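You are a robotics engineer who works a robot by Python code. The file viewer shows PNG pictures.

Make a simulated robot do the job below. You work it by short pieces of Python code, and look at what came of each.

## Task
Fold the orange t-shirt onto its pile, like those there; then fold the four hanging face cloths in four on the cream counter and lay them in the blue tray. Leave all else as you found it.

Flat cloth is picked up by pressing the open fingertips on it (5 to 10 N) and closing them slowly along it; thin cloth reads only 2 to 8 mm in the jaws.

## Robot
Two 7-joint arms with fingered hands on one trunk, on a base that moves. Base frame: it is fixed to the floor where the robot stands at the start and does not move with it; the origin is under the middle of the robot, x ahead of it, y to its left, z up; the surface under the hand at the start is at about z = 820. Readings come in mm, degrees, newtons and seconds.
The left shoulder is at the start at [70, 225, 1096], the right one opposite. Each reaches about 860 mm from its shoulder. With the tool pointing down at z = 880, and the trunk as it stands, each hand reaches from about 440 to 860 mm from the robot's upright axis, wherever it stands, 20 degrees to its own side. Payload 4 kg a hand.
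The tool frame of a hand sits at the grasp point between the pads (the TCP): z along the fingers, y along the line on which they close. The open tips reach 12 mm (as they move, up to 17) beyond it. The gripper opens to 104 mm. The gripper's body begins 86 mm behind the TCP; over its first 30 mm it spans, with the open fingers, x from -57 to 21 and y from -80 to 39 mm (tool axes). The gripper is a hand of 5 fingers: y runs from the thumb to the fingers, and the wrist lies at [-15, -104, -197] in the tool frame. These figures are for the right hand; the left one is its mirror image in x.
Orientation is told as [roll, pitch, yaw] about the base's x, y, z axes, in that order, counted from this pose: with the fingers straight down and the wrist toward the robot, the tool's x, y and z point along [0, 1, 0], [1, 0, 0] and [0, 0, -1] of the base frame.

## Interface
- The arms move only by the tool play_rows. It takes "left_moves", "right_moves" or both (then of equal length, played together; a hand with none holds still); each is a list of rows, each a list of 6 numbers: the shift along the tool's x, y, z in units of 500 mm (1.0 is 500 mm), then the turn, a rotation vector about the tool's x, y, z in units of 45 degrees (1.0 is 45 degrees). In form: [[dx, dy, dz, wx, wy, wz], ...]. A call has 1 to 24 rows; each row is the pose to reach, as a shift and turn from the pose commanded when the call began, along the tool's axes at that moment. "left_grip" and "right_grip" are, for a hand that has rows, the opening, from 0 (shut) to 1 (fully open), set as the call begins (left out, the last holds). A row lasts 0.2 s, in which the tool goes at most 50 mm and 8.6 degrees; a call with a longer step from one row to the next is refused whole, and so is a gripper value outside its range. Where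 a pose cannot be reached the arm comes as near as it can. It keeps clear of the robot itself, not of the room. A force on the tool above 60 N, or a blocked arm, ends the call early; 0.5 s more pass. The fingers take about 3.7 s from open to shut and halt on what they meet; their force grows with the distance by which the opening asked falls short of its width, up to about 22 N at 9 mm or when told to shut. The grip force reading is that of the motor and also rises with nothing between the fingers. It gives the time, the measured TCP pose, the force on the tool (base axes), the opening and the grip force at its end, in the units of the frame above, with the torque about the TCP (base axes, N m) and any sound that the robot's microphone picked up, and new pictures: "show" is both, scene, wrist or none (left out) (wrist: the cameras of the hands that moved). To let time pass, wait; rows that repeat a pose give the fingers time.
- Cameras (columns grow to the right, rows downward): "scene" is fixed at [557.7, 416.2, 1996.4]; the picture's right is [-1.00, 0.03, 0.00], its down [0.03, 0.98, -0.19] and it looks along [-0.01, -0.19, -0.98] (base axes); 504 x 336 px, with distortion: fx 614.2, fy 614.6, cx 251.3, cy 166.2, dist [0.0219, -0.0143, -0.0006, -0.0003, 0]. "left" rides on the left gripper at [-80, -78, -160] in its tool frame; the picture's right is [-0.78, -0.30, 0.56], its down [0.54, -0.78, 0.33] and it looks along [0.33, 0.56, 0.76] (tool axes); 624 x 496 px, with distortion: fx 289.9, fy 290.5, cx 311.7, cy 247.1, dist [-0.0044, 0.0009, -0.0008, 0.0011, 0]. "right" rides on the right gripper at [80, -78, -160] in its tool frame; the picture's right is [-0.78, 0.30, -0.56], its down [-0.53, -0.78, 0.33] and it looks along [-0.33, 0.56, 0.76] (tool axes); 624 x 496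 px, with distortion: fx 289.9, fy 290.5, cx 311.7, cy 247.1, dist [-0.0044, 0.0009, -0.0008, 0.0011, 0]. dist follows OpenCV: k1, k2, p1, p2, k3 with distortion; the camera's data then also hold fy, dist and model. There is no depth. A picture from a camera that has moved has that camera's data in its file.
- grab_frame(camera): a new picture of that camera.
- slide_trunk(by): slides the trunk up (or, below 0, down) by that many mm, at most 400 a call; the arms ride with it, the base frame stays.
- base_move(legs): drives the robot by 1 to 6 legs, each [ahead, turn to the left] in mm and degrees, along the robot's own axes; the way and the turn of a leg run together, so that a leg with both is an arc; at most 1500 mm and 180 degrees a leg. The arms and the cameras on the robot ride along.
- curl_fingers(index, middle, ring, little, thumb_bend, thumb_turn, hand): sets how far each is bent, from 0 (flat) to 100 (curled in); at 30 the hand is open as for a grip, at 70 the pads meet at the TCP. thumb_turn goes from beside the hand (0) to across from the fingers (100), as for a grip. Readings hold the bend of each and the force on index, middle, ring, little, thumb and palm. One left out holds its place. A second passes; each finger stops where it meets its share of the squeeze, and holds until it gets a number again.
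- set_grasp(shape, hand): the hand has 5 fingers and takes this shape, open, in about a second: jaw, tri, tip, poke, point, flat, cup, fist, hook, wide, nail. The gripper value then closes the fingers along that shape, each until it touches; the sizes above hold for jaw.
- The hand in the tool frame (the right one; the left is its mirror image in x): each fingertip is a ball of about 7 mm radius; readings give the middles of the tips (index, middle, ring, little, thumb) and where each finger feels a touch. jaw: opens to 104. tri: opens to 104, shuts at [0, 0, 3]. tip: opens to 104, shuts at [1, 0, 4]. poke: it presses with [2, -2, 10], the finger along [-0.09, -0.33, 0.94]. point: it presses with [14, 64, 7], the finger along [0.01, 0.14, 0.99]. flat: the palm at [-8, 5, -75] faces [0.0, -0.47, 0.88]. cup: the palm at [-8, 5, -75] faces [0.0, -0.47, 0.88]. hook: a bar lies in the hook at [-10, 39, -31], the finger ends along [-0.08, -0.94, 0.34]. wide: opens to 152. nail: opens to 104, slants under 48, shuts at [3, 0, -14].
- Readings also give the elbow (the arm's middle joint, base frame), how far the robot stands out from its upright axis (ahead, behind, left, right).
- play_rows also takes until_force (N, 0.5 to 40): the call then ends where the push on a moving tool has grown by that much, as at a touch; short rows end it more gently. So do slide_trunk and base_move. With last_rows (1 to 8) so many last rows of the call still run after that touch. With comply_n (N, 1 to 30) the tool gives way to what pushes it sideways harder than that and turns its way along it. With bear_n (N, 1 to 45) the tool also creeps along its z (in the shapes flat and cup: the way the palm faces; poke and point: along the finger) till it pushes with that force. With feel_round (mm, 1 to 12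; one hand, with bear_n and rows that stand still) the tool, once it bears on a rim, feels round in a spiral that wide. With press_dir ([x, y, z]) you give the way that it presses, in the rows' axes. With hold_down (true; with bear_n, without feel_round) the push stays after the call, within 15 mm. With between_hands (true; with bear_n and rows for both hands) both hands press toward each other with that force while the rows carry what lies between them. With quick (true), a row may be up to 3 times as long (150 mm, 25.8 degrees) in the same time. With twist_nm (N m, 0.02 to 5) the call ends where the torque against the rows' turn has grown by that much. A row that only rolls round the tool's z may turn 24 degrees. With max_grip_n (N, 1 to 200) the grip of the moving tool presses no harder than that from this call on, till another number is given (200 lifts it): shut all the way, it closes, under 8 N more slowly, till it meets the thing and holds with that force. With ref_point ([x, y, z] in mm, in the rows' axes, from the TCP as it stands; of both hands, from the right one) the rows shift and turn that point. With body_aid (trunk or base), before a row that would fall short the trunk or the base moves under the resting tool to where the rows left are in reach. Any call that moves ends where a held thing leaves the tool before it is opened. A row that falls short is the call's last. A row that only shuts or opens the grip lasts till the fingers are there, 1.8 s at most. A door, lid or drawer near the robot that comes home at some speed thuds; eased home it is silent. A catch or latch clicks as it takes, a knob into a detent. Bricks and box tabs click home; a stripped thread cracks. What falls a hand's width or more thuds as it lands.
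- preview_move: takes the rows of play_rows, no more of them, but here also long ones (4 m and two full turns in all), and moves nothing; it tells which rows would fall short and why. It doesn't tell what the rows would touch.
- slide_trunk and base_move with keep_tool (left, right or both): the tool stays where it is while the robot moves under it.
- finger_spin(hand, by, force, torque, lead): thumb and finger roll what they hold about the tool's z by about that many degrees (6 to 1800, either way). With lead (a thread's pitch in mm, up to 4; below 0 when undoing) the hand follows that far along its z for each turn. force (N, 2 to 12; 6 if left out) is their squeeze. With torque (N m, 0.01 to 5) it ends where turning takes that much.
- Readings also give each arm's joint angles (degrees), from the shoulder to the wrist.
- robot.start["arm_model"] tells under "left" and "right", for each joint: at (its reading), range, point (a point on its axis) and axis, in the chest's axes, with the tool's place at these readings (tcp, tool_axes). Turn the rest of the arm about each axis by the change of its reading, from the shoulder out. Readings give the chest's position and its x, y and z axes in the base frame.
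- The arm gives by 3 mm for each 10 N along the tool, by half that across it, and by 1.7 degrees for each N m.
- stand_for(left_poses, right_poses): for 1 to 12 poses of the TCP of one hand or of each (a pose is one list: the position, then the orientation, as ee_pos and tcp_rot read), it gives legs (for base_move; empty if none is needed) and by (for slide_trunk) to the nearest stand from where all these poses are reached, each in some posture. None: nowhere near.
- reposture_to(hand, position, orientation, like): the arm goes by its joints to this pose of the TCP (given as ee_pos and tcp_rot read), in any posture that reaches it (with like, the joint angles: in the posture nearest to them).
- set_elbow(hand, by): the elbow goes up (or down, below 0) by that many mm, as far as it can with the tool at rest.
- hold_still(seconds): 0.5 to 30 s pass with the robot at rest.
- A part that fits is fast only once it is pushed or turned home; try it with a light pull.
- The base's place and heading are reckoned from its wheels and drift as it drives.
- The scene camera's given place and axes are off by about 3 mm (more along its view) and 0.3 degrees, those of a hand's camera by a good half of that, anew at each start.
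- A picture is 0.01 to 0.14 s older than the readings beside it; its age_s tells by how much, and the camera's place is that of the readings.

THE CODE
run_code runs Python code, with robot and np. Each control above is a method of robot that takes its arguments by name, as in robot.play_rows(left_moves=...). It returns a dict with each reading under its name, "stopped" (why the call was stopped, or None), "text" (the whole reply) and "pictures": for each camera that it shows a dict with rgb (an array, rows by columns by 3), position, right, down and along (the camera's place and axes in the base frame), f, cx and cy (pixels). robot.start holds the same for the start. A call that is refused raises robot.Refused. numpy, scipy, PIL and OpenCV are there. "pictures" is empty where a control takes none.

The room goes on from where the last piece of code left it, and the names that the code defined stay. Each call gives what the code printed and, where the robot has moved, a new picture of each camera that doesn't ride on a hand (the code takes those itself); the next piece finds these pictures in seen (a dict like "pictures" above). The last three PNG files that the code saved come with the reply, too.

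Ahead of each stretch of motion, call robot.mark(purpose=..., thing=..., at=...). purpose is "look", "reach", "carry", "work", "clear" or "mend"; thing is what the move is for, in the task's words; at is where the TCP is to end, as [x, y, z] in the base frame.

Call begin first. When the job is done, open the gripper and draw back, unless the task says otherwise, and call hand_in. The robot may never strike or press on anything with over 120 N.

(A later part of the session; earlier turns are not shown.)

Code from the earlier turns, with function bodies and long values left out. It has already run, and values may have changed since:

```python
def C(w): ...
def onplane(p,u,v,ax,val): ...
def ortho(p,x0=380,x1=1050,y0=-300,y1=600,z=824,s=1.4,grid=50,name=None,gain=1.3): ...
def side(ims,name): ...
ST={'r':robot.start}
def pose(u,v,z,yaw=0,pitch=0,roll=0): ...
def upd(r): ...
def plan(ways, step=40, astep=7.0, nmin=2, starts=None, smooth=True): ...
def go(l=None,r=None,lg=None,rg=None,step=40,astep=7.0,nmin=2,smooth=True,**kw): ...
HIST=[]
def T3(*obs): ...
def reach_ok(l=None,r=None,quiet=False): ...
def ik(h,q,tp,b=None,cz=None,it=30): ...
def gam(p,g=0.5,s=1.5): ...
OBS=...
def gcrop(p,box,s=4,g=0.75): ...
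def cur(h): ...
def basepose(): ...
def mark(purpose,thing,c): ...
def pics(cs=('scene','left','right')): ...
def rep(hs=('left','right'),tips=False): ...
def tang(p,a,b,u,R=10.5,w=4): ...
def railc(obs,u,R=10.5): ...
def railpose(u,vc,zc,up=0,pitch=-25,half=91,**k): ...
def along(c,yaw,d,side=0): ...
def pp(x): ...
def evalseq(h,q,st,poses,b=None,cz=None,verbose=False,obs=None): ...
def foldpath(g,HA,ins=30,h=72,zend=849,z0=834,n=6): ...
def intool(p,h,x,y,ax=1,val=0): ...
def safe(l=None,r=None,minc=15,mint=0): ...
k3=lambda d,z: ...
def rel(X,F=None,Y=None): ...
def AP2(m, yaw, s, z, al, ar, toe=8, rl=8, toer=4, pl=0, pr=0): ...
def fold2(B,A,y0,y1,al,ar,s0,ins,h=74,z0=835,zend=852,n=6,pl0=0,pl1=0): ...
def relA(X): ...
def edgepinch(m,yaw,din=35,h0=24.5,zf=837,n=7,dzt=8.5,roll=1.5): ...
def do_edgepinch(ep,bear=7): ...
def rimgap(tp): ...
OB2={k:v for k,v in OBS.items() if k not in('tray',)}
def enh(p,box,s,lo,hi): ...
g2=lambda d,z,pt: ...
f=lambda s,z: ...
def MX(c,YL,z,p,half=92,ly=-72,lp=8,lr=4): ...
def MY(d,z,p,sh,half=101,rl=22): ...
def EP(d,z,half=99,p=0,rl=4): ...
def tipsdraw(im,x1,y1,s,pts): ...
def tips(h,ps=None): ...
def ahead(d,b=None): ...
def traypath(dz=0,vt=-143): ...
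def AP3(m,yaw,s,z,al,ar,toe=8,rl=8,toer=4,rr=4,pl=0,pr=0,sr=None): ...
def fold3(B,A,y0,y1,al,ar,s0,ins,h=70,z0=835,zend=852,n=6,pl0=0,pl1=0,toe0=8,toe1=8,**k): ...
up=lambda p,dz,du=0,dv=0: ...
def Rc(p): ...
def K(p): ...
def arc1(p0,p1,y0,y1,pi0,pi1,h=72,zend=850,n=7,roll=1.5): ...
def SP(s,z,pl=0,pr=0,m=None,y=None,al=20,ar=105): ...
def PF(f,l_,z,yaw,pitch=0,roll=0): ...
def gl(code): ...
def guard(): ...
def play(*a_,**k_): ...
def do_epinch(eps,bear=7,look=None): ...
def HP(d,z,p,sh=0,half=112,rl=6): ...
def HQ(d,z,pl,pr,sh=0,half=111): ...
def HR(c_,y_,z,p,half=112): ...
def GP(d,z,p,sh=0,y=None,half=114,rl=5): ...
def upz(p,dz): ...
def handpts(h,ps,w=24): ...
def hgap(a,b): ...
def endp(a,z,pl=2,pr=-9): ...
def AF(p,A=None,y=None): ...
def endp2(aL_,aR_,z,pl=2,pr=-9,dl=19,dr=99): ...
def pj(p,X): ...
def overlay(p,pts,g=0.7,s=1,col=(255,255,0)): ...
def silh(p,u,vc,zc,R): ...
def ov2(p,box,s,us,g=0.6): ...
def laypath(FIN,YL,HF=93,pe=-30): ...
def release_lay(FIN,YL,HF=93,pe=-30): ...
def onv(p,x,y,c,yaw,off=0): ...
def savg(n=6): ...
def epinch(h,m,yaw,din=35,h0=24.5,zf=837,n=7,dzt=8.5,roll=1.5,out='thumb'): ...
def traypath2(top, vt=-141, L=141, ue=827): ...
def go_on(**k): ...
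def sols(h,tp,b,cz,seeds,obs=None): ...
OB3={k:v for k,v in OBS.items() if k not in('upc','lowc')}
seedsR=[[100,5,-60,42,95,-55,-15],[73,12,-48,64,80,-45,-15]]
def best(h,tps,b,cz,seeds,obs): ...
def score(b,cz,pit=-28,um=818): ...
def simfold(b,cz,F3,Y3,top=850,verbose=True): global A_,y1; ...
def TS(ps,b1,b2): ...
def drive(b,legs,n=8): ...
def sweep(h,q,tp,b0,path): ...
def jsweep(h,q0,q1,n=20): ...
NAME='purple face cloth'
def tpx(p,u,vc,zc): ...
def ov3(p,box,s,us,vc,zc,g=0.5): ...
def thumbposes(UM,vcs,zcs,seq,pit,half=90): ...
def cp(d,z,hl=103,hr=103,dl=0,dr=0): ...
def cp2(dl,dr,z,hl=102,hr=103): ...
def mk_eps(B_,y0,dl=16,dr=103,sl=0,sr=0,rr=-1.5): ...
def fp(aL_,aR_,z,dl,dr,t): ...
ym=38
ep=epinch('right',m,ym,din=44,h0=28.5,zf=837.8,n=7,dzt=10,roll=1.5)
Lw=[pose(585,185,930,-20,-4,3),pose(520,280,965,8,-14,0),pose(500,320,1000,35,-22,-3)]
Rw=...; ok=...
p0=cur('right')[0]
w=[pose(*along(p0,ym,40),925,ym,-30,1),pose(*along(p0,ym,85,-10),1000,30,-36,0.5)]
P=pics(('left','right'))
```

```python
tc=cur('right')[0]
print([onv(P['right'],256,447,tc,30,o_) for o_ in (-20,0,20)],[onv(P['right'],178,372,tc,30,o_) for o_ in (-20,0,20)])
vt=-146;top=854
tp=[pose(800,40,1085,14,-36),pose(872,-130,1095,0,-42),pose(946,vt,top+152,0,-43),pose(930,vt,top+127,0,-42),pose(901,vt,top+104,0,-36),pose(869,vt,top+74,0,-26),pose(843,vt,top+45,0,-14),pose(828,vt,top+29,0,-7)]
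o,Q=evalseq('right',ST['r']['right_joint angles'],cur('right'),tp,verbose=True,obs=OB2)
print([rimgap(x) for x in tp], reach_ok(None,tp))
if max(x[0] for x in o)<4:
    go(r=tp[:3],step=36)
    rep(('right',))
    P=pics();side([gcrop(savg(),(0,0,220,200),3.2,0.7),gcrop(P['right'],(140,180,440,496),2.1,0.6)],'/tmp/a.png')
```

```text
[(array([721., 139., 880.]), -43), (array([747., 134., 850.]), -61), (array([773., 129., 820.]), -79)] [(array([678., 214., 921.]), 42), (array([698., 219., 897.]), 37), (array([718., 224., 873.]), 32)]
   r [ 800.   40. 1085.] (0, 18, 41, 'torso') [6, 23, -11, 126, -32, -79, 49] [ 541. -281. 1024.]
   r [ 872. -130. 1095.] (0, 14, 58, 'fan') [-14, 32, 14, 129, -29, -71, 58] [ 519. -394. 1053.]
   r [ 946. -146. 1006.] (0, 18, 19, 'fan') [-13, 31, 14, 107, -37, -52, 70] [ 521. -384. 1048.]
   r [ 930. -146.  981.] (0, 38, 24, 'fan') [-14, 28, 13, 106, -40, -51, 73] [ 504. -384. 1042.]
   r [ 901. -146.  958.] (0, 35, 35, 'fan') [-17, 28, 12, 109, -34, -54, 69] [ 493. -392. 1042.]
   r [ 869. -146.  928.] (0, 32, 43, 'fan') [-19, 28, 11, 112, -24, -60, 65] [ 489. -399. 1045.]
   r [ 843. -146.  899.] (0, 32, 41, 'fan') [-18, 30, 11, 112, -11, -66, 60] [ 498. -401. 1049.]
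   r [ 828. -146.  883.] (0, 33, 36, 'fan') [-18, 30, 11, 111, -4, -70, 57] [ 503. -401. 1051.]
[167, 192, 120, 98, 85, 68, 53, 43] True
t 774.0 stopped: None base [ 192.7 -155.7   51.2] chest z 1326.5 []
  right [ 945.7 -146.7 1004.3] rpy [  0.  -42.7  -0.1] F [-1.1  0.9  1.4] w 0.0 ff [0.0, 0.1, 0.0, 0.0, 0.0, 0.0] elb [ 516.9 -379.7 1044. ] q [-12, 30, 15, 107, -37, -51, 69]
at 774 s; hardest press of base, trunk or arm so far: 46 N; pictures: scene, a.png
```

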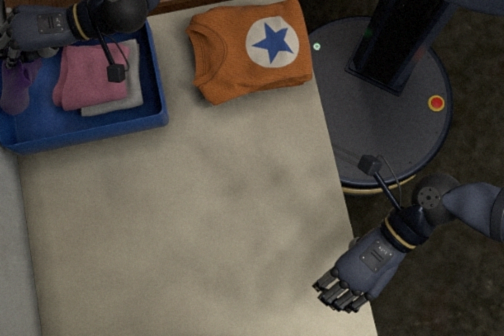

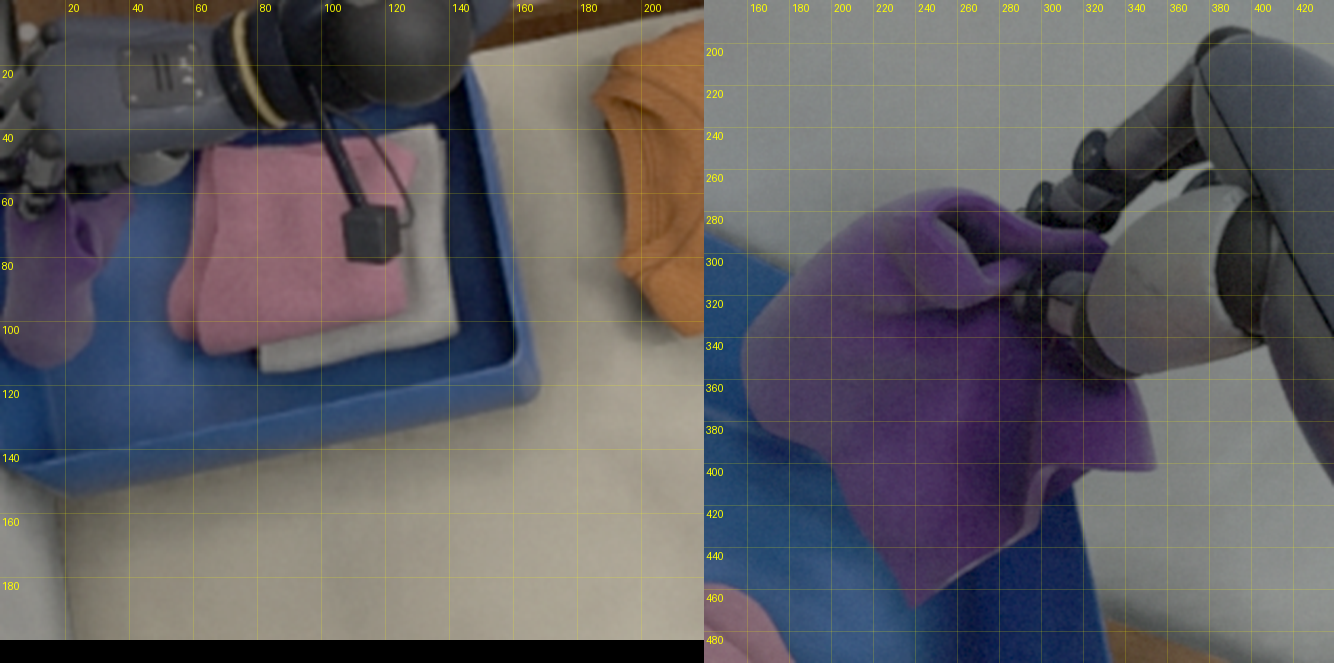

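```python
go(r=tp[3:],step=26)
rep(('right',),tips=True)
P=pics();side([gcrop(savg(),(0,0,220,200),3.2,0.7),gcrop(P['right'],(140,140,440,440),2.2,0.6)],'/tmp/a.png')
```

```text
t 776.3 stopped: None base [ 192.7 -155.7   51.2] chest z 1326.1 []
  right [ 827.6 -145.1  885.5] rpy [ 0.2 -7.3 -0.1] F [3.4 1.5 5.6] w 0.0 ff [0.1, 0.0, 0.1, 0.0, 0.0, 0.0] elb [ 500.3 -398.5 1048. ] q [-17, 30, 12, 111, -4, -70, 57]
    tips [[830.2, -137.9, 882.2], [832.3, -152.5, 881.4], [828.3, -172.1, 887.3], [827.6, -187.0, 898.1], [813.5, -147.6, 880.0]]
at 778 s; hardest press of base, trunk or arm so far: 46 N; pictures: scene, a.png
```

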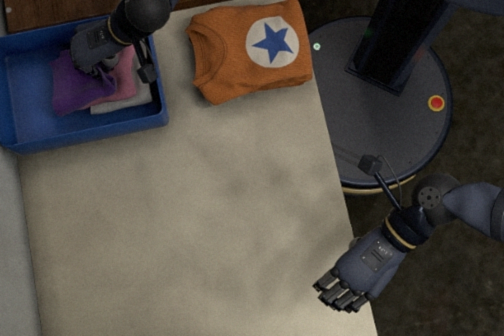

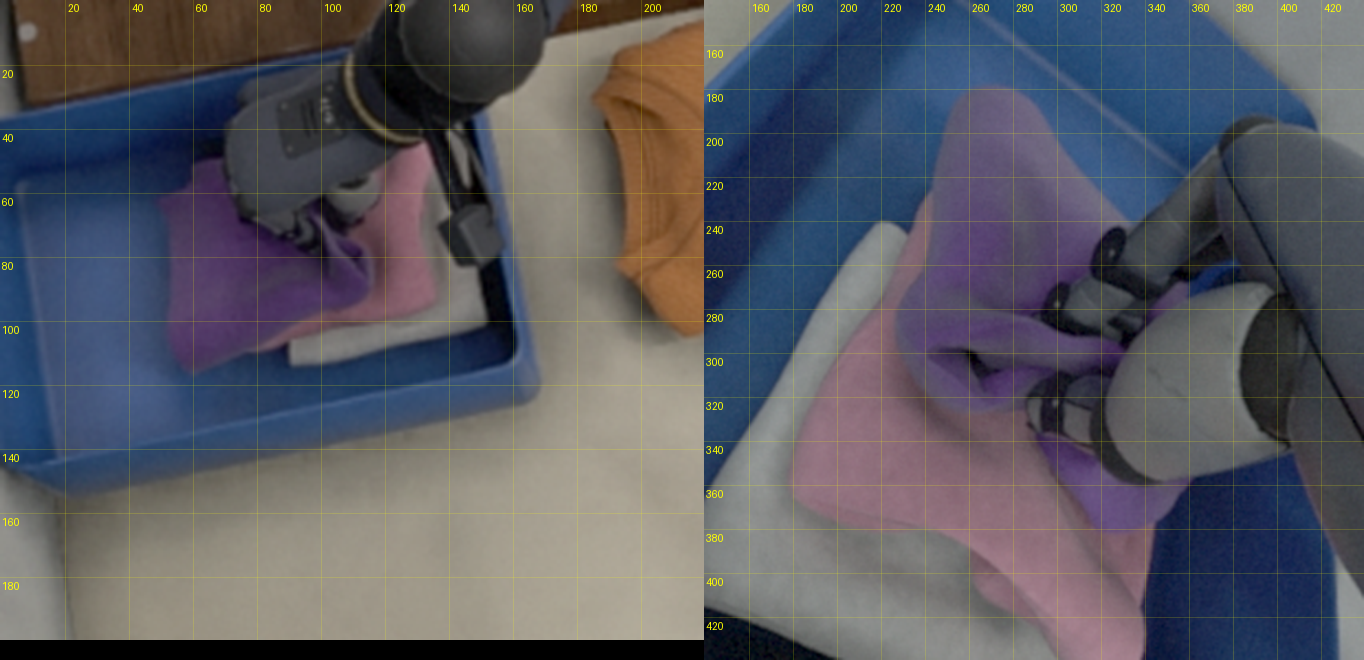

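```python
mark('clear',NAME,pose(805,vt+20,990))
go(r=pose(822,vt,889,0,-4),rg=0.30,nmin=6)
P=pics(('right',));a=gcrop(P['right'],(140,140,440,440),2.2,0.6)
go_on(r=[pose(802,vt,896,0,0),pose(800,vt,918,0,0),pose(806,vt,955,0,-2),pose(803,vt+22,992,4,-10)],step=26)
rep(('right',))
P=pics()
side([a,gcrop(P['right'],(140,160,440,460),2.2,0.6)],'/tmp/b.png');gcrop(savg(),(0,0,220,200),4,0.6).save('/tmp/a.png')
```

```text
t 781.6 stopped: None base [ 192.7 -155.7   51.2] chest z 1326.4 []
  right [ 802.5 -123.8  991.8] rpy [ 0.3 -9.7  4.1] F [-0.6  0.8 -0.6] w 30.6 ff [0.0, 0.0, 0.0, 0.0, 0.0, 0.0] elb [ 525.7 -404.2 1062. ] q [-16, 34, 14, 129, 1, -86, 53]
at 782 s; hardest press of base, trunk or arm so far: 46 N; pictures: scene, b.png, a.png
```

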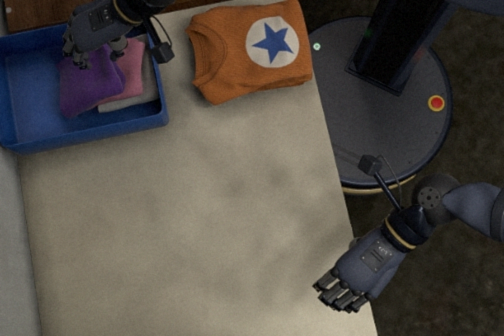

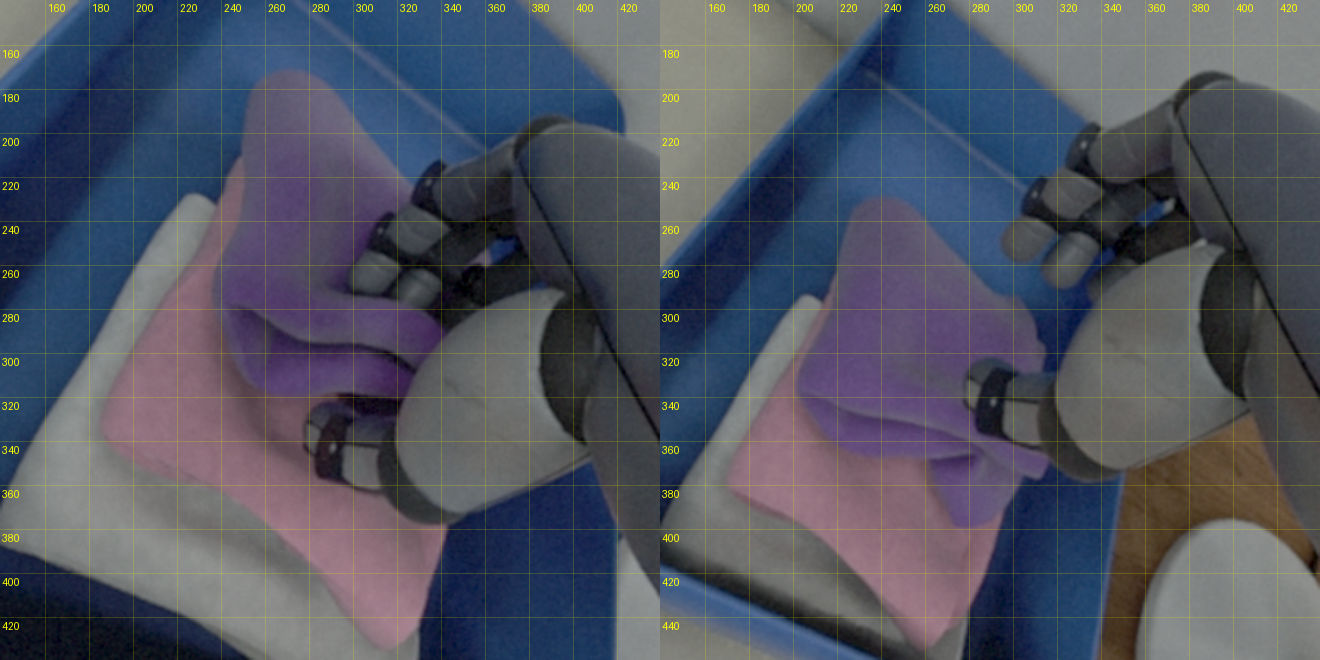

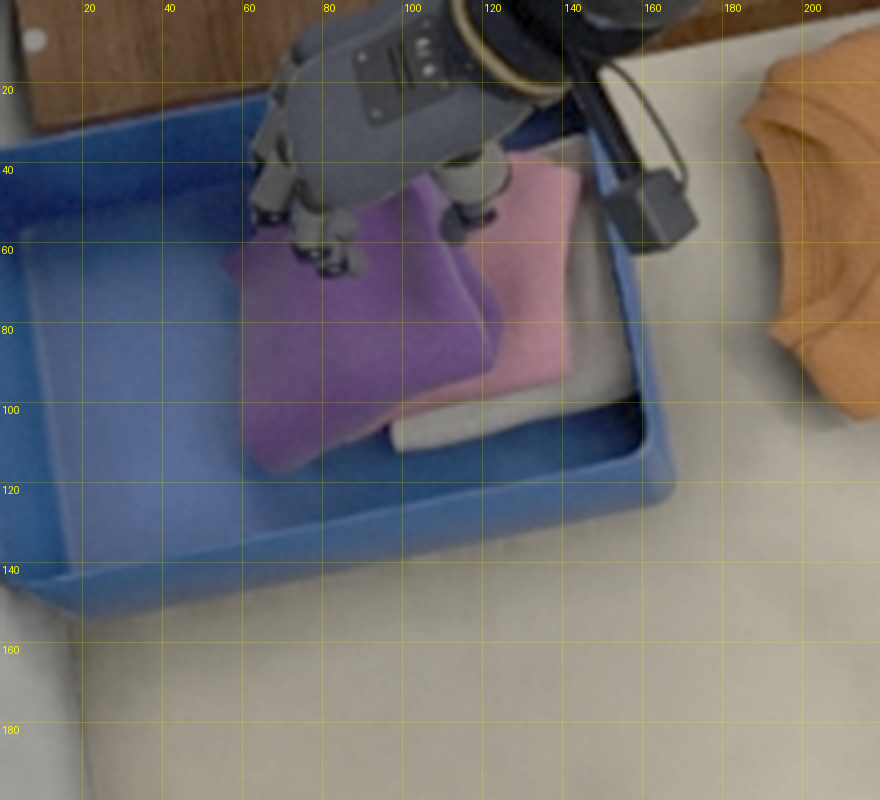

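```python
idx=[i for i,o in enumerate(HIST) if 'left' in o and 'right' in o and 'scene' in o]
for i in idx[-14:]: print(i,np.round(C(HIST[i]['left']['position'])),np.round(C(HIST[i]['right']['position'])))
def gview(i,c,X,r=45,s=5,g=0.5):
    p=HIST[i][c];x,y=pj(p,X)[0];x=int(np.clip(x,r,624-r));y=int(np.clip(y,r,496-r));return gcrop(p,(x-r,y-r,x+r,y+r),s,g)
cand=[]
for i,o in enumerate(HIST):
    if i<200: continue
    for c in ('left','right'):
        if c in o:
            for nm,X in (('near',(692,455,1040)),('far',(925,455,1038))):
                x,y=pj(o[c],X)[0]
                if 20<x<604 and 20<y<476: cand.append((nm,i,c,int(x),int(y),np.round(C(o[c]['position'])).astype(int).tolist()))
for c_ in cand: print(c_)
```

```text
216 [ 416.  302. 1000.] [ 610.  123. 1067.]
218 [459. 295. 986.] [ 611.  123. 1067.]
219 [459. 295. 986.] [ 611.  123. 1067.]
220 [459. 295. 986.] [ 685.   39. 1009.]
224 [ 433.  290. 1016.] [ 680.   33. 1034.]
225 [455. 300. 984.] [ 711.   47. 1004.]
226 [ 442.  312. 1020.] [ 712.   36. 1039.]
227 [393. 261. 994.] [ 554.  235. 1019.]
229 [ 519.  104. 1025.] [ 676.   72. 1023.]
231 [ 552.   61. 1047.] [ 716.   32. 1039.]
232 [ 429.  184. 1122.] [ 498.  126. 1013.]
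235 [ 430.  184. 1121.] [ 779.  -67. 1070.]
236 [ 429.  184. 1121.] [ 730.  -66. 1035.]
238 [ 429.  184. 1121.] [ 693.  -53. 1137.]
('near', 200, 'left', 229, 162, [423, 208, 1122])
('far', 200, 'left', 279, 79, [423, 208, 1122])
('far', 200, 'right', 316, 30, [457, 173, 980])
('near', 201, 'left', 229, 162, [423, 208, 1122])
('far', 201, 'left', 279, 79, [423, 208, 1122])
('far', 201, 'right', 255, 91, [525, 209, 1096])
('near', 203, 'left', 230, 162, [422, 208, 1122])
('far', 203, 'left', 279, 79, [422, 208, 1122])
('near', 204, 'left', 229, 162, [423, 208, 1122])
('far', 204, 'left', 279, 79, [423, 208, 1122])
('near', 205, 'left', 467, 360, [600, 162, 1494])
('far', 205, 'left', 569, 261, [600, 162, 1494])
('near', 205, 'right', 76, 163, [596, 222, 1137])
('far', 205, 'right', 271, 218, [596, 222, 1137])
('far', 212, 'left', 482, 333, [684, 172, 1411])
('far', 212, 'right', 165, 359, [772, 134, 1416])
('near', 213, 'left', 250, 262, [542, 219, 1063])
('far', 213, 'left', 350, 172, [542, 219, 1063])
('near', 213, 'right', 54, 69, [610, 146, 1069])
('far', 213, 'right', 254, 172, [610, 146, 1069])
('near', 214, 'left', 146, 88, [427, 129, 954])
('far', 214, 'left', 247, 36, [427, 129, 954])
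('near', 215, 'left', 125, 70, [432, 136, 1042])
('far', 216, 'right', 600, 139, [610, 123, 1067])
('far', 217, 'right', 599, 139, [611, 123, 1067])
('far', 218, 'right', 599, 138, [611, 123, 1067])
('far', 219, 'right', 599, 138, [611, 123, 1067])
('near', 221, 'right', 603, 102, [688, 44, 1015])
('near', 223, 'right', 574, 112, [680, 33, 1034])
('near', 224, 'right', 574, 112, [680, 33, 1034])
('near', 225, 'right', 587, 59, [711, 47, 1004])
('far', 226, 'left', 41, 261, [442, 312, 1020])
('near', 226, 'right', 542, 86, [712, 36, 1039])
('near', 229, 'right', 586, 114, [676, 72, 1023])
('near', 230, 'right', 589, 86, [702, 46, 996])
('near', 231, 'right', 530, 106, [716, 32, 1039])
('near', 232, 'left', 280, 145, [429, 184, 1122])
('far', 232, 'left', 345, 62, [429, 184, 1122])
('near', 233, 'left', 280, 145, [430, 184, 1122])
('far', 233, 'left', 344, 62, [430, 184, 1122])
('far', 233, 'right', 332, 47, [488, 119, 980])
('near', 234, 'left', 280, 145, [429, 184, 1121])
('far', 234, 'left', 344, 62, [429, 184, 1121])
('far', 234, 'right', 237, 112, [540, 176, 1085])
('near', 235, 'left', 280, 145, [430, 184, 1121])
('far', 235, 'left', 344, 62, [430, 184, 1121])
('near', 236, 'left', 280, 145, [429, 184, 1121])
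('far', 236, 'left', 344, 62, [429, 184, 1121])
('near', 238, 'left', 280, 145, [429, 184, 1121])
('far', 238, 'left', 344, 62, [429, 184, 1121])
at 782 s; hardest press of base, trunk or arm so far: 46 N; pictures: none, as the robot has not moved
```

```python
Xn=(692,455,1040);Xf=(925,455,1038)
side([gview(232,'left',Xn,35,6),gview(214,'left',Xn,35,6),gview(231,'right',Xn,35,6)],'/tmp/a.png')
side([gview(213,'right',Xn,35,6),gview(214,'left',Xf,35,6),gview(213,'right',Xf,35,6)],'/tmp/b.png')
```

```text
at 782 s; hardest press of base, trunk or arm so far: 46 N; pictures: a.png, b.png
```

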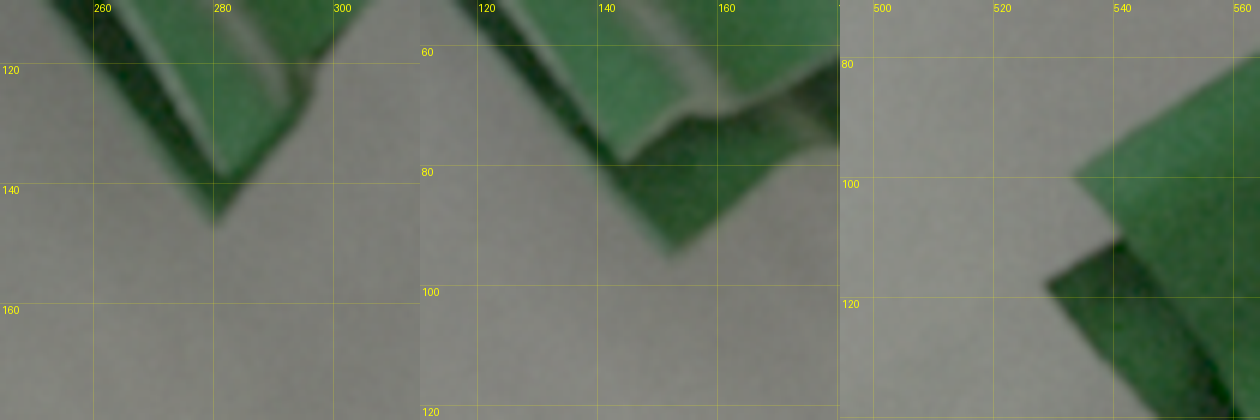

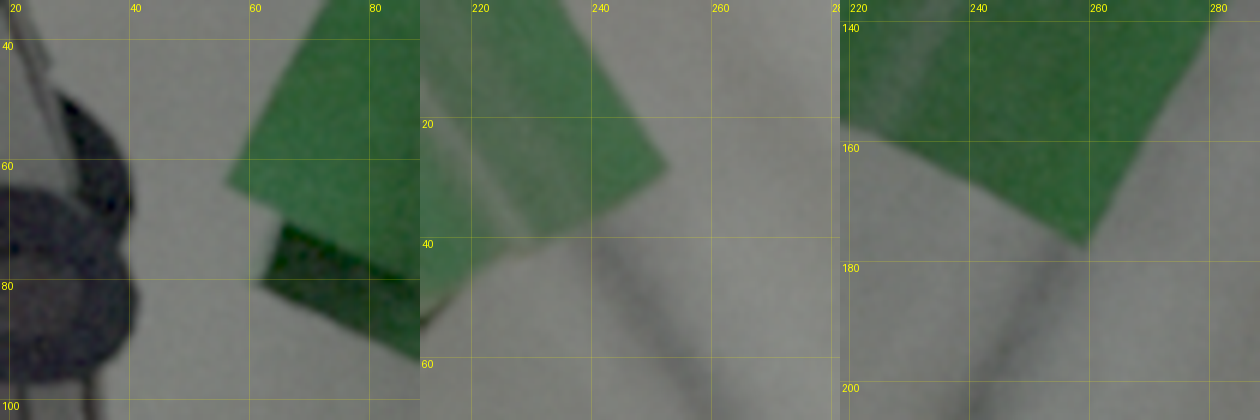

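```python
print('near front',T3((HIST[232]['left'],282.5,139),(HIST[214]['left'],144.5,80),(HIST[231]['right'],533.5,99.5),(HIST[213]['right'],56,64)))
print('near back',T3((HIST[232]['left'],280.5,147),(HIST[214]['left'],152.5,96),(HIST[231]['right'],528.5,118),(HIST[213]['right'],62,81)))
print('far front',T3((HIST[214]['left'],253,28.5),(HIST[213]['right'],259.5,178)))
side([gcrop(HIST[214]['left'],(120,0,270,110),5,0.5),gcrop(HIST[213]['right'],(40,40,290,200),2.6,0.5)],'/tmp/a.png')
print([np.round(onplane(HIST[214]['left'],*px,1,v_)) for px,v_ in (((210,55),462),((210,52),445),((180,77),462),((180,63),445))])
```

```text
near front (array([ 688.8,  443.1, 1045.6]), [1.2, 0.5, 0.4, 0.4])
near back (array([ 701.2,  467. , 1034. ]), [1.4, 0.2, 1.1, 0.5])
far front (array([ 910.7,  428.6, 1036.3]), [0.1, 0.1])
[array([ 829.,  462., 1042.]), array([ 812.,  445., 1040.]), array([ 753.,  462., 1036.]), array([ 752.,  445., 1045.])]
at 782 s; hardest press of base, trunk or arm so far: 46 N; pictures: a.png
```

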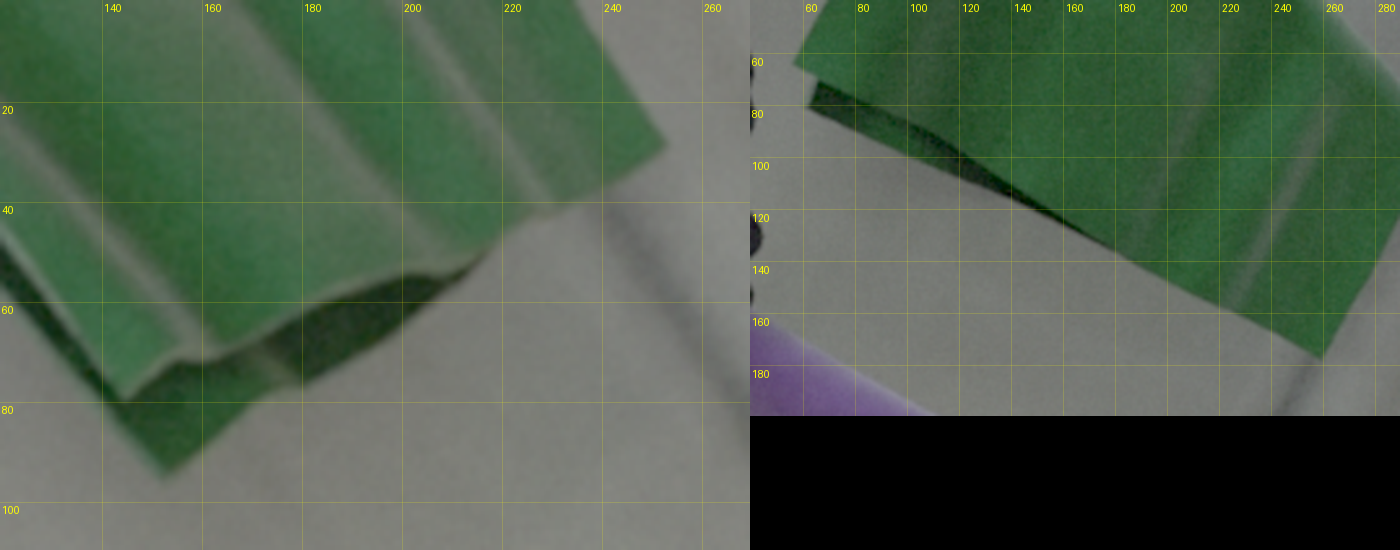

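```python
NAME='green face cloth'
b0=basepose();path=drive(b0,[[150,0]]);Sg=path[-1];print(Sg)
UM=812;PIT=-28
hv=railpose(UM,457,1161,up=42,pitch=PIT,half=90);g0=railpose(UM,457,1161,up=0,pitch=PIT,half=90)
TLs=pose(635,345,1200,68,-30,-3);TRs=pose(790,285,1090,46,-40,6)
TL=TS(TLs,Sg,b0);TR=TS(TRs,Sg,b0);print(TL[0],TR[0])
Lw=[pose(515,290,1090,50,-27,-3),TL];Rw=[pose(775,10,1045,20,-24,2),TR]
oL,QL=evalseq('left',ST['r']['left_joint angles'],cur('left'),Lw,verbose=True)
oR,QR=evalseq('right',ST['r']['right_joint angles'],cur('right'),Rw,verbose=True,obs=OB2)
print(sweep('left',QL[-1],TL,b0,path),sweep('right',QR[-1],TR,b0,path))
Lw2=[pose(690,395,1210,76,-29,-3.5),hv[0],g0[0]];Rw2=[pose(870,360,1200,78,-32,8),hv[1],g0[1]]
evalseq('left',QL[-1],TLs,Lw2,b=Sg,verbose=True,obs=OB3);evalseq('right',QR[-1],TRs,Rw2,b=Sg,verbose=True,obs=OB3);
pl=plan({'left':Lw,'right':Rw});print(min(hgap(a,b) for a,b in zip(pl['left'],pl['right'])),reach_ok(Lw,Rw))
```

```text
[286.7 -38.8  51.2]
[ 541.   228.1 1200. ] [ 696.   168.1 1090. ]
   l [ 515.  290. 1090.] (0, 22, 71, 'torso') [96, 23, -118, 119, 17, -82, 116] [ 167.  352. 1349.]
   l [ 541.  228. 1200.] (0, 4, 42, 'torso') [102, 5, -101, 113, 39, -111, 119] [ 257.  298. 1390.]
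   r [ 775.   10. 1045.] (0, 13, 57, 'fan') [-2, 33, -6, 131, -12, -80, 51] [ 556. -343. 1047.]
   r [ 696.  168. 1090.] (0, 13, 70, 'fan') [9, 28, -23, 125, -14, -56, 47] [ 570. -285. 1039.]
{'wall': 65, 'upr': -1, 'torso': 42} {'tray': 76, 'fan': 49, 'pile': 84, 'trayR': 92, 'torso': 71}
   l [ 690.  395. 1210.] (0, 6, -3, 'upr') [101, 1, -101, 93, 40, -105, 113] [ 371.  399. 1388.]
   l [ 722.  436. 1201.] (0, 12, -1, 'upr') [100, -2, -102, 80, 39, -98, 109] [ 382.  392. 1377.]
   l [ 722.  455. 1164.] (0, 18, -2, 'upr') [96, -1, -105, 79, 37, -95, 111] [ 379.  398. 1357.]
   r [ 870.  360. 1200.] (0, 20, 75, 'fan') [52, 46, -36, 94, 69, -44, 2] [ 808. -117. 1193.]
   r [ 902.  436. 1201.] (0, 52, 28, 'back') [68, 29, -39, 57, 89, -56, -32] [ 798.   -3. 1231.]
   r [ 902.  455. 1164.] (0, 48, 29, 'back') [67, 25, -39, 51, 90, -53, -38] [ 786.   15. 1221.]
54.962697533714916 True
at 782 s; hardest press of base, trunk or arm so far: 46 N; pictures: scene
```

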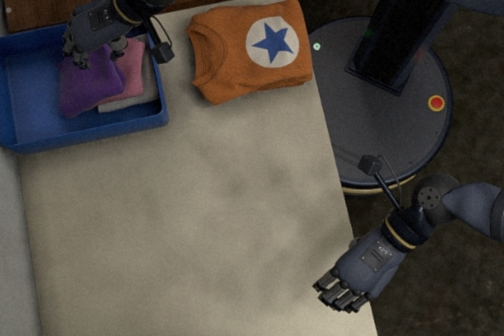

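```python
for d in (110,125,140):
    path=drive(b0,[[d,0]]);Sg=path[-1];TL=TS(TLs,Sg,b0)
    print('d',d,np.round(Sg), 'R',best('right',[hv[1],g0[1]],Sg,1326,seedsR[1:],OB3))
    for q0 in ([102,5,-101,113,39,-111,119],[118,8,-122,110,60,-98,135],[70,5,-65,110,-5,-113,85],[50,0,-50,110,-25,-110,65]):
        q,e,pts=ik('left',q0,TL,it=80)
        o,Q=evalseq('left',q,TLs,Lw2,b=Sg,obs=OB3)
        print('   ',np.round(q).astype(int).tolist(),round(e),sweep('left',q,TL,b0,path),o,np.round(Q[-1]).astype(int).tolist(),np.round(ik('left',Q[-1],g0[0],Sg)[2][3]))
```

```text
d 110 [262. -70.  51.] R [(20, 48, 'back', [78, 15, -38, 22, 96, -55, -55], [739, 43, 1273])]
    [102, 6, -103, 107, 37, -104, 115] 0 {'wall': 93, 'upr': 40, 'torso': 44} [(0, 12, 34, 'torso'), (0, 18, 29, 'torso'), (0, 20, 30, 'torso')] [95, -3, -105, 68, 36, -88, 106] [ 364.  358. 1351.]
    [119, 0, -118, 107, 52, -91, 129] 0 {'upr': 97, 'torso': 26} [(0, 18, 20, 'torso'), (0, 15, 19, 'torso'), (0, 15, 19, 'torso')] [106, -8, -123, 68, 54, -79, 115] [ 376.  331. 1408.]
    [55, -2, -59, 107, -19, -113, 63] 0 {'lowr': 90, 'torso': 20} [(0, 4, 14, 'torso'), (0, 11, 12, 'torso'), (0, 12, 12, 'torso')] [62, -9, -54, 68, -18, -94, 71] [ 367.  308. 1186.]
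    [52, -4, -56, 107, -23, -112, 58] 0 {'lowr': 104, 'torso': 14} [(0, 5, 9, 'torso'), (0, 10, 8, 'torso'), (0, 11, 8, 'torso')] [60, -11, -50, 68, -22, -93, 68] [ 369.  298. 1177.]
d 125 [271. -58.  51.] R [(34, 48, 'back', [73, 20, -40, 36, 94, -54, -47], [761, 27, 1247])]
    [102, 6, -102, 109, 38, -107, 117] 0 {'wall': 82, 'upr': 25, 'torso': 43} [(0, 10, 22, 'upr'), (0, 16, 24, 'upr'), (0, 21, 25, 'upr')] [96, -2, -105, 72, 36, -91, 108] [ 369.  373. 1353.]
    [120, -1, -118, 109, 53, -92, 131] 0 {'upr': 89, 'torso': 25} [(0, 18, 20, 'torso'), (0, 15, 19, 'torso'), (0, 15, 20, 'torso')] [108, -7, -123, 72, 54, -81, 118] [ 382.  344. 1415.]
    [49, -6, -56, 109, -27, -113, 55] 0 {'lowr': 105, 'torso': 8} [(0, 4, 4, 'torso'), (0, 9, 4, 'torso'), (0, 10, 5, 'torso')] [57, -12, -48, 72, -26, -95, 66] [ 376.  301. 1163.]
    [47, -7, -54, 109, -30, -111, 53] 0 {'lowr': 117, 'torso': 4} [(0, 6, 0, 'torso'), (0, 8, 1, 'torso'), (0, 9, 1, 'torso')] [55, -13, -45, 72, -29, -94, 64] [ 378.  292. 1158.]
d 140 [280. -47.  51.] R [(43, 48, 'back', [69, 24, -40, 45, 93, -53, -41], [778, 18, 1232])]
    [102, 5, -102, 112, 38, -109, 118] 0 {'wall': 72, 'upr': 10, 'torso': 43} [(0, 8, 7, 'upr'), (0, 14, 9, 'upr'), (0, 19, 9, 'upr')] [96, -1, -105, 76, 36, -93, 110] [ 375.  388. 1355.]
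    [120, -1, -117, 112, 54, -94, 133] 0 {'upr': 81, 'torso': 24} [(0, 18, 20, 'torso'), (0, 16, 19, 'torso'), (0, 16, 20, 'torso')] [109, -7, -123, 76, 54, -83, 120] [ 388.  357. 1421.]
    [45, -8, -54, 112, -32, -113, 51] 0 {'lowr': 112, 'torso': 1} [(0, 4, -2, 'torso'), (0, 8, -2, 'torso'), (0, 8, -1, 'torso')] [53, -13, -45, 76, -31, -96, 63] [ 383.  299. 1148.]
    [41, -11, -51, 112, -38, -110, 46] 0 {'torso': -8} [(0, 6, -10, 'torso'), (0, 5, -9, 'torso'), (0, 6, -7, 'torso')] [51, -16, -41, 76, -36, -93, 59] [ 387.  281. 1139.]
at 782 s; hardest press of base, trunk or arm so far: 46 N; pictures: none, as the robot has not moved
```

```python
path=drive(b0,[[115,0]]);Sg=path[-1]
TL=TS(TLs,Sg,b0);TR=TS(TRs,Sg,b0)
Lw=[pose(525,295,1090,50,-27,-3),TL];Rw=[pose(780,15,1045,20,-24,2),TR]
mark('reach',NAME,hv[1])
OBSsave=dict(OBS)
ok=safe(Lw,None,minc=15) and reach_ok(Lw,Rw);print(ok)
o,QR=evalseq('right',ST['r']['right_joint angles'],cur('right'),Rw,verbose=True,obs=OB2)
if ok and min(x[2] for x in o)>15:
    go(Lw,Rw,lg=0.31,rg=0.31,step=44)
    rep()
    sw=(sweep('left',ST['r']['left_joint angles'],cur('left'),b0,path),sweep('right',ST['r']['right_joint angles'],cur('right'),b0,path));print(sw)
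    pav=savg();ortho(pav,700,1020,-260,-10,z=850,s=3,grid=20,name='/tmp/a.png',gain=1.7)
    if min(min(s.values()) for s in sw)>18:
        upd(robot.base_move(legs=[[115,0]]));rep()
        P=pics();side([gam(P['left'],0.6,1),gam(P['right'],0.6,1)],'/tmp/c.png')
```

```text
left end q [103, 6, -103, 107, 38, -105, 116] elb [ 253.  300. 1395.] err 0 {}
True
   r [ 780.   15. 1045.] (0, 14, 56, 'fan') [0, 33, -7, 129, -11, -80, 51] [ 560. -338. 1047.]
   r [ 718.  195. 1090.] (0, 15, 64, 'fan') [15, 27, -24, 119, -12, -54, 46] [ 582. -259. 1043.]
t 784.2 stopped: None base [ 192.7 -155.7   51.2] chest z 1325.4 []
  left [ 564.3  255.7 1200.2] rpy [ -2.6 -29.7  68.1] F [1.2 2.4 1.7] w 30.6 ff [0.0, 0.0, 0.0, 0.0, 0.0, 0.0] elb [ 254.8  299.3 1393. ] q [103, 6, -103, 107, 38, -105, 116]
  right [ 718.2  195.8 1089.3] rpy [  5.8 -40.1  46. ] F [-1.9  0.3  1.5] w 30.9 ff [0.1, 0.1, 0.0, 0.1, 0.1, 0.0] elb [ 578.8 -256.3 1040. ] q [15, 26, -24, 119, -13, -54, 45]
({'wall': 91, 'upr': 35, 'torso': 43}, {'tray': 83, 'fan': 60, 'pile': 85, 'trayR': 99, 'torso': 67})
t 786.0 stopped: None base [268.8 -65.9  50.9] chest z 1325.4 []
  left [ 637.4  346.7 1200.2] rpy [ -2.9 -29.7  68.1] F [-0.5  1.5  1.4] w 30.6 ff [0.0, 0.0, 0.1, 0.0, 0.0, 0.1] elb [ 327.1  391.6 1393. ] q [103, 6, -103, 107, 38, -105, 116]
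  right [ 791.5  286.4 1088.9] rpy [  5.8 -40.1  45.9] F [-0.7  1.3  2. ] w 30.9 ff [0.0, 0.1, 0.0, 0.1, 0.0, 0.0] elb [ 651.6 -166.2 1040. ] q [14, 26, -24, 119, -13, -54, 46]
at 786 s; hardest press of base, trunk or arm so far: 46 N; pictures: scene, a.png, c.png
```

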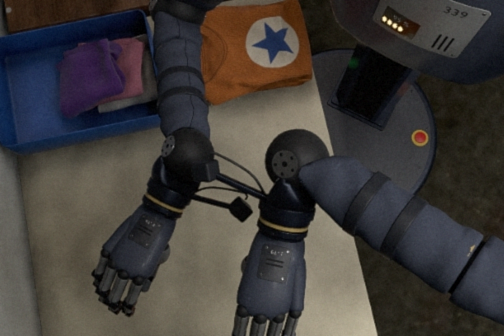

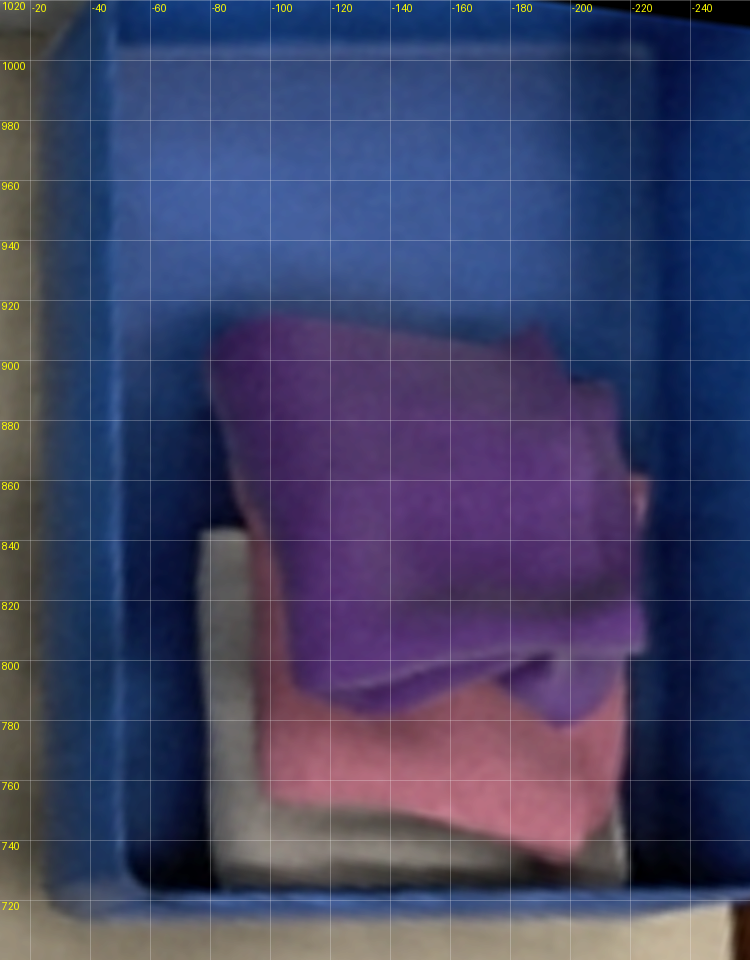

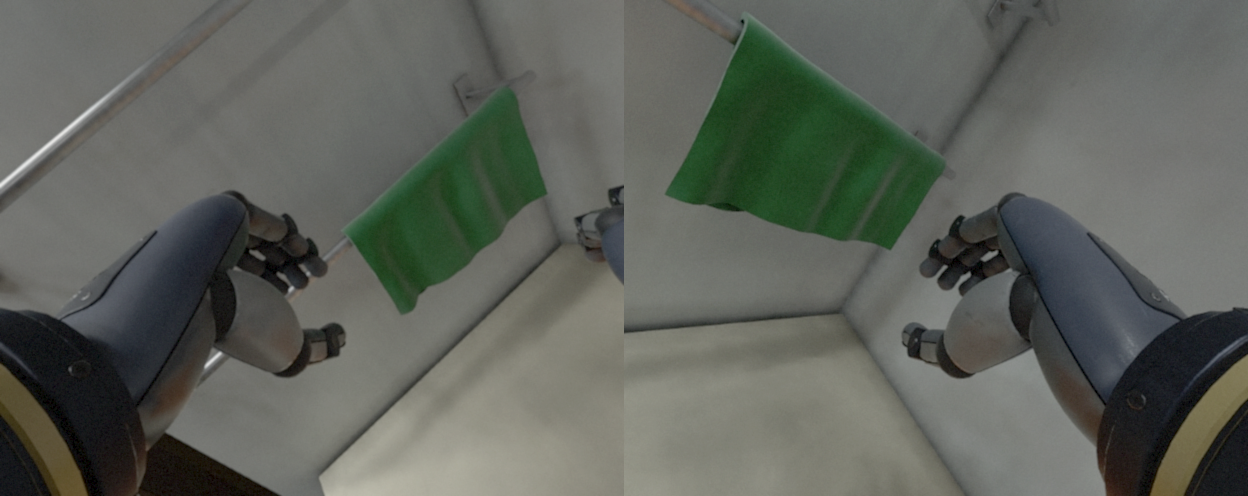

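```python
P1=P
print(C(P1['left']['position']),C(P1['right']['position']))
print('corners',onplane(P1['left'],319,476,2,821),onplane(P1['left'],561,243,2,821),onplane(P1['right'],217,313,2,821))
obs=[(P1['left'],tpx(P1['left'],720,457,1161),tpx(P1['left'],915,457,1161)),(P1['right'],tpx(P1['right'],725,457,1161),tpx(P1['right'],905,457,1161))]
for u in (722,902):
    for o_ in obs:
        n_,c_=tang(*o_,u,10.5);print(u,np.round(n_,2),round(float(c_-n_@[457,1161]),1))
print('near top',T3((P1['left'],346,230),(P1['right'],120,14)),'far top',T3((P1['left'],509,86),(P1['right'],320,158)))
Lw2=[pose(690,395,1210,76,-29,-3.5),hv[0]];Rw2=[pose(865,355,1195,76,-33,8),hv[1]]
ok=safe(Lw2,Rw2,minc=-60,mint=5)
o,_=evalseq('left',ST['r']['left_joint angles'],cur('left'),Lw2,obs=OB3);o2,_=evalseq('right',ST['r']['right_joint angles'],cur('right'),Rw2,obs=OB3);print(ok,o,o2)
```

```text
[ 648.3  181.1 1303.7] [ 628.4  209.6 1167.5]
corners [419.3 531.1 821. ] [1023.5  535.9  821. ] [1019.1  532.8  821. ]
722 [0.4 0.9] 0.4
722 [-0.  1.] -0.5
902 [0.4 0.9] 0.7
902 [-0.  1.] -0.3
near top (array([ 700.4,  459.5, 1172. ]), [3.2, 3.2]) far top (array([ 939.8,  456.4, 1172.3]), [3.6, 3.6])
left end q [99, -2, -103, 74, 39, -93, 106] elb [ 368.  362. 1375.] err 1 {'upr': 29, 'torso': 31}
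right end q [74, 22, -37, 41, 90, -57, -42] elb [ 765.   11. 1254.] err 0 {'back': 28}
True [(0, 12, 29, 'upr'), (0, 17, 31, 'upr')] [(0, 26, 71, 'torso'), (0, 39, 28, 'back')]
at 786 s; hardest press of base, trunk or arm so far: 46 N; pictures: scene
```

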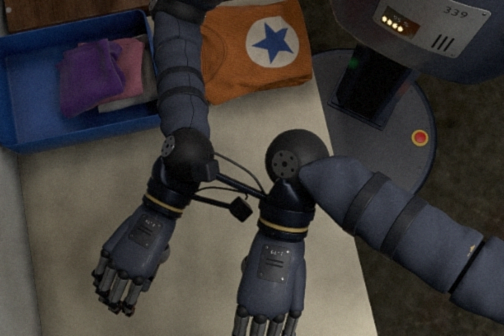

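```python
UM=817
hv=railpose(UM,458,1160.6,up=36,pitch=PIT,half=90)
Lw2[-1]=hv[0];Rw2[-1]=hv[1]
if reach_ok(Lw2,Rw2):
    go(Lw2,Rw2,step=38)
    rep(tips=True)
    P=pics()
    obs=[(P1['right'],tpx(P1['right'],725,458,1161),tpx(P1['right'],905,458,1161)),(P1['left'],tpx(P1['left'],720,458,1161),tpx(P1['left'],915,458,1161)),(P['left'],tpx(P['left'],740,458,1161),tpx(P['left'],915,458,1161)),(P['right'],tpx(P['right'],730,458,1161),tpx(P['right'],900,458,1161))]
    for u in (727,907): print(u,railc(obs,u),[round(float(c_-n_@[458,1161]),1) for n_,c_ in (tang(*o_,u,10.5) for o_ in obs)])
    side([ov3(P['left'],(275,280,385,390),4,(680,700,720),458,1161),ov3(P['left'],(514,90,624,200),4,(910,930,950),458,1161),ov3(P['right'],(250,280,360,390),4,(910,930,950),458,1161)],'/tmp/a.png')
    side([gam(P['left'],0.6,1),gam(P['right'],0.6,1)],'/tmp/c.png')
```

```text
t 789.0 stopped: None base [268.7 -66.   50.9] chest z 1325.2 []
  left [ 727.1  440.3 1194.9] rpy [ -3.7 -27.4  78.8] F [-0.9 -0.7  0.2] w 30.6 ff [0.0, 0.0, 0.0, 0.0, 0.0, 0.0] elb [ 369.7  362.4 1352. ] q [95, -3, -98, 70, 34, -94, 102]
    tips [[737.3, 461.1, 1202.8], [720.3, 464.5, 1201.4], [705.4, 467.3, 1204.3], [687.3, 467.5, 1214.9], [722.7, 421.4, 1181.2]]
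  right [ 907.4  440.2 1194.5] rpy [  9.  -27.9  90. ] F [-1.2  1.4  0. ] w 30.9 ff [0.0, 0.0, 0.0, 0.0, 0.1, 0.1] elb [ 758.9   21.7 1259. ] q [75, 20, -35, 36, 89, -58, -45]
    tips [[901.3, 462.6, 1202.3], [918.4, 463.7, 1200.5], [934.2, 463.7, 1201.7], [951.0, 459.8, 1210.4], [906.5, 421.0, 1180.3]]
727 [ 459.  1160.5] [-0.5, 0.0, 0.6, -0.1]
907 [ 456.1 1161. ] [-0.3, 0.2, -0.6, -2.3]
at 789 s; hardest press of base, trunk or arm so far: 46 N; pictures: scene, a.png, c.png
```

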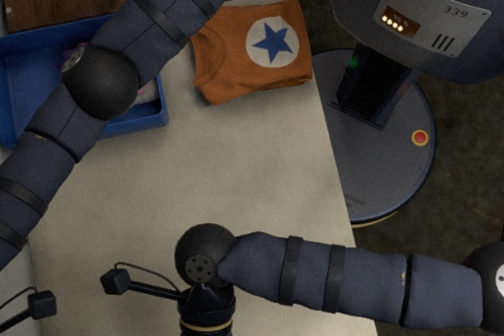

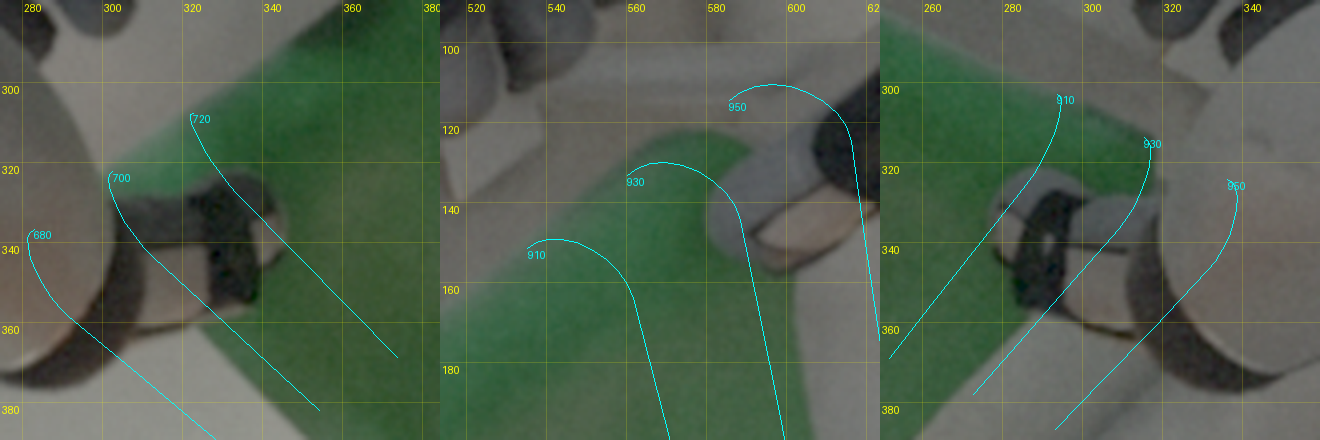

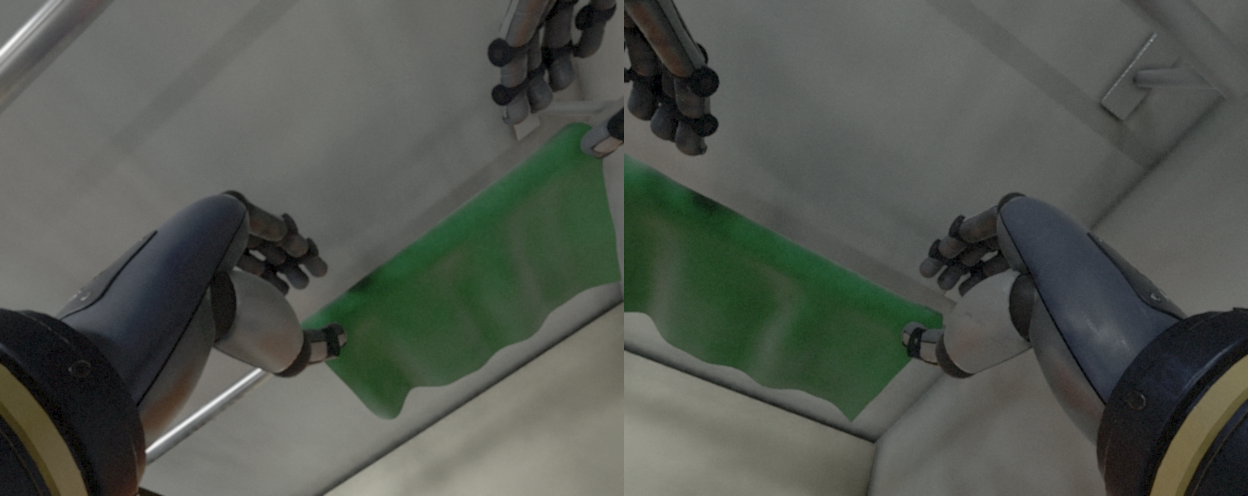

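```python
UM=815
VCS=(458.3,456.3);ZCS=(1160.2,1160.2)
a_=thumbposes(UM,VCS,ZCS,[(16,26),(4,20),(1,15.6)],PIT)
gR=[railpose(UM,VCS[1],ZCS[1],up=u_,pitch=PIT,half=90)[1] for u_ in (20,12,8)]
print(reach_ok([x[0] for x in a_],gR))
go([x[0] for x in a_],gR,step=9)
rep(tips=True)
t_=tips('left')[4];th0=np.degrees(np.arctan2(t_[2]-ZCS[0],VCS[0]-t_[1]));print('theta',th0,'rho',np.hypot(t_[1]-VCS[0],t_[2]-ZCS[0]))
Pa=pics(('left','right'))
side([gcrop(Pa['left'],(250,230,470,450),2.9,0.5),gcrop(Pa['right'],(150,230,370,450),2.9,0.5)],'/tmp/a.png')
```

```text
True
t 790.4 stopped: None base [268.6 -66.1  50.9] chest z 1325.0 []
  left [ 725.1  460.8 1174.4] rpy [ -3.7 -27.8  78.7] F [-0.4 -1.6  0.7] w 31.6 ff [0.0, 0.0, 0.0, 0.0, 0.1, 0.0] elb [ 364.2  369.8 1330. ] q [91, -1, -97, 69, 29, -92, 101]
    tips [[735.3, 481.5, 1182.4], [718.4, 484.9, 1181.1], [703.4, 487.8, 1183.9], [685.4, 487.9, 1194.5], [721.1, 439.6, 1159.8]]
  right [ 905.5  450.8 1169.8] rpy [  9.  -27.9  89.9] F [-0.8  0.8 -0.8] w 30.9 ff [0.0, 0.0, 0.0, 0.0, 0.1, 0.0] elb [ 750.3   33.9 1256. ] q [74, 18, -34, 31, 90, -56, -50]
    tips [[899.5, 473.2, 1177.6], [916.5, 474.3, 1175.8], [932.3, 474.2, 1177.0], [949.1, 470.4, 1185.7], [904.5, 431.6, 1155.6]]
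theta -1.3274110711121054 rho 18.719263774259268
at 791 s; hardest press of base, trunk or arm so far: 46 N; pictures: scene, a.png
```

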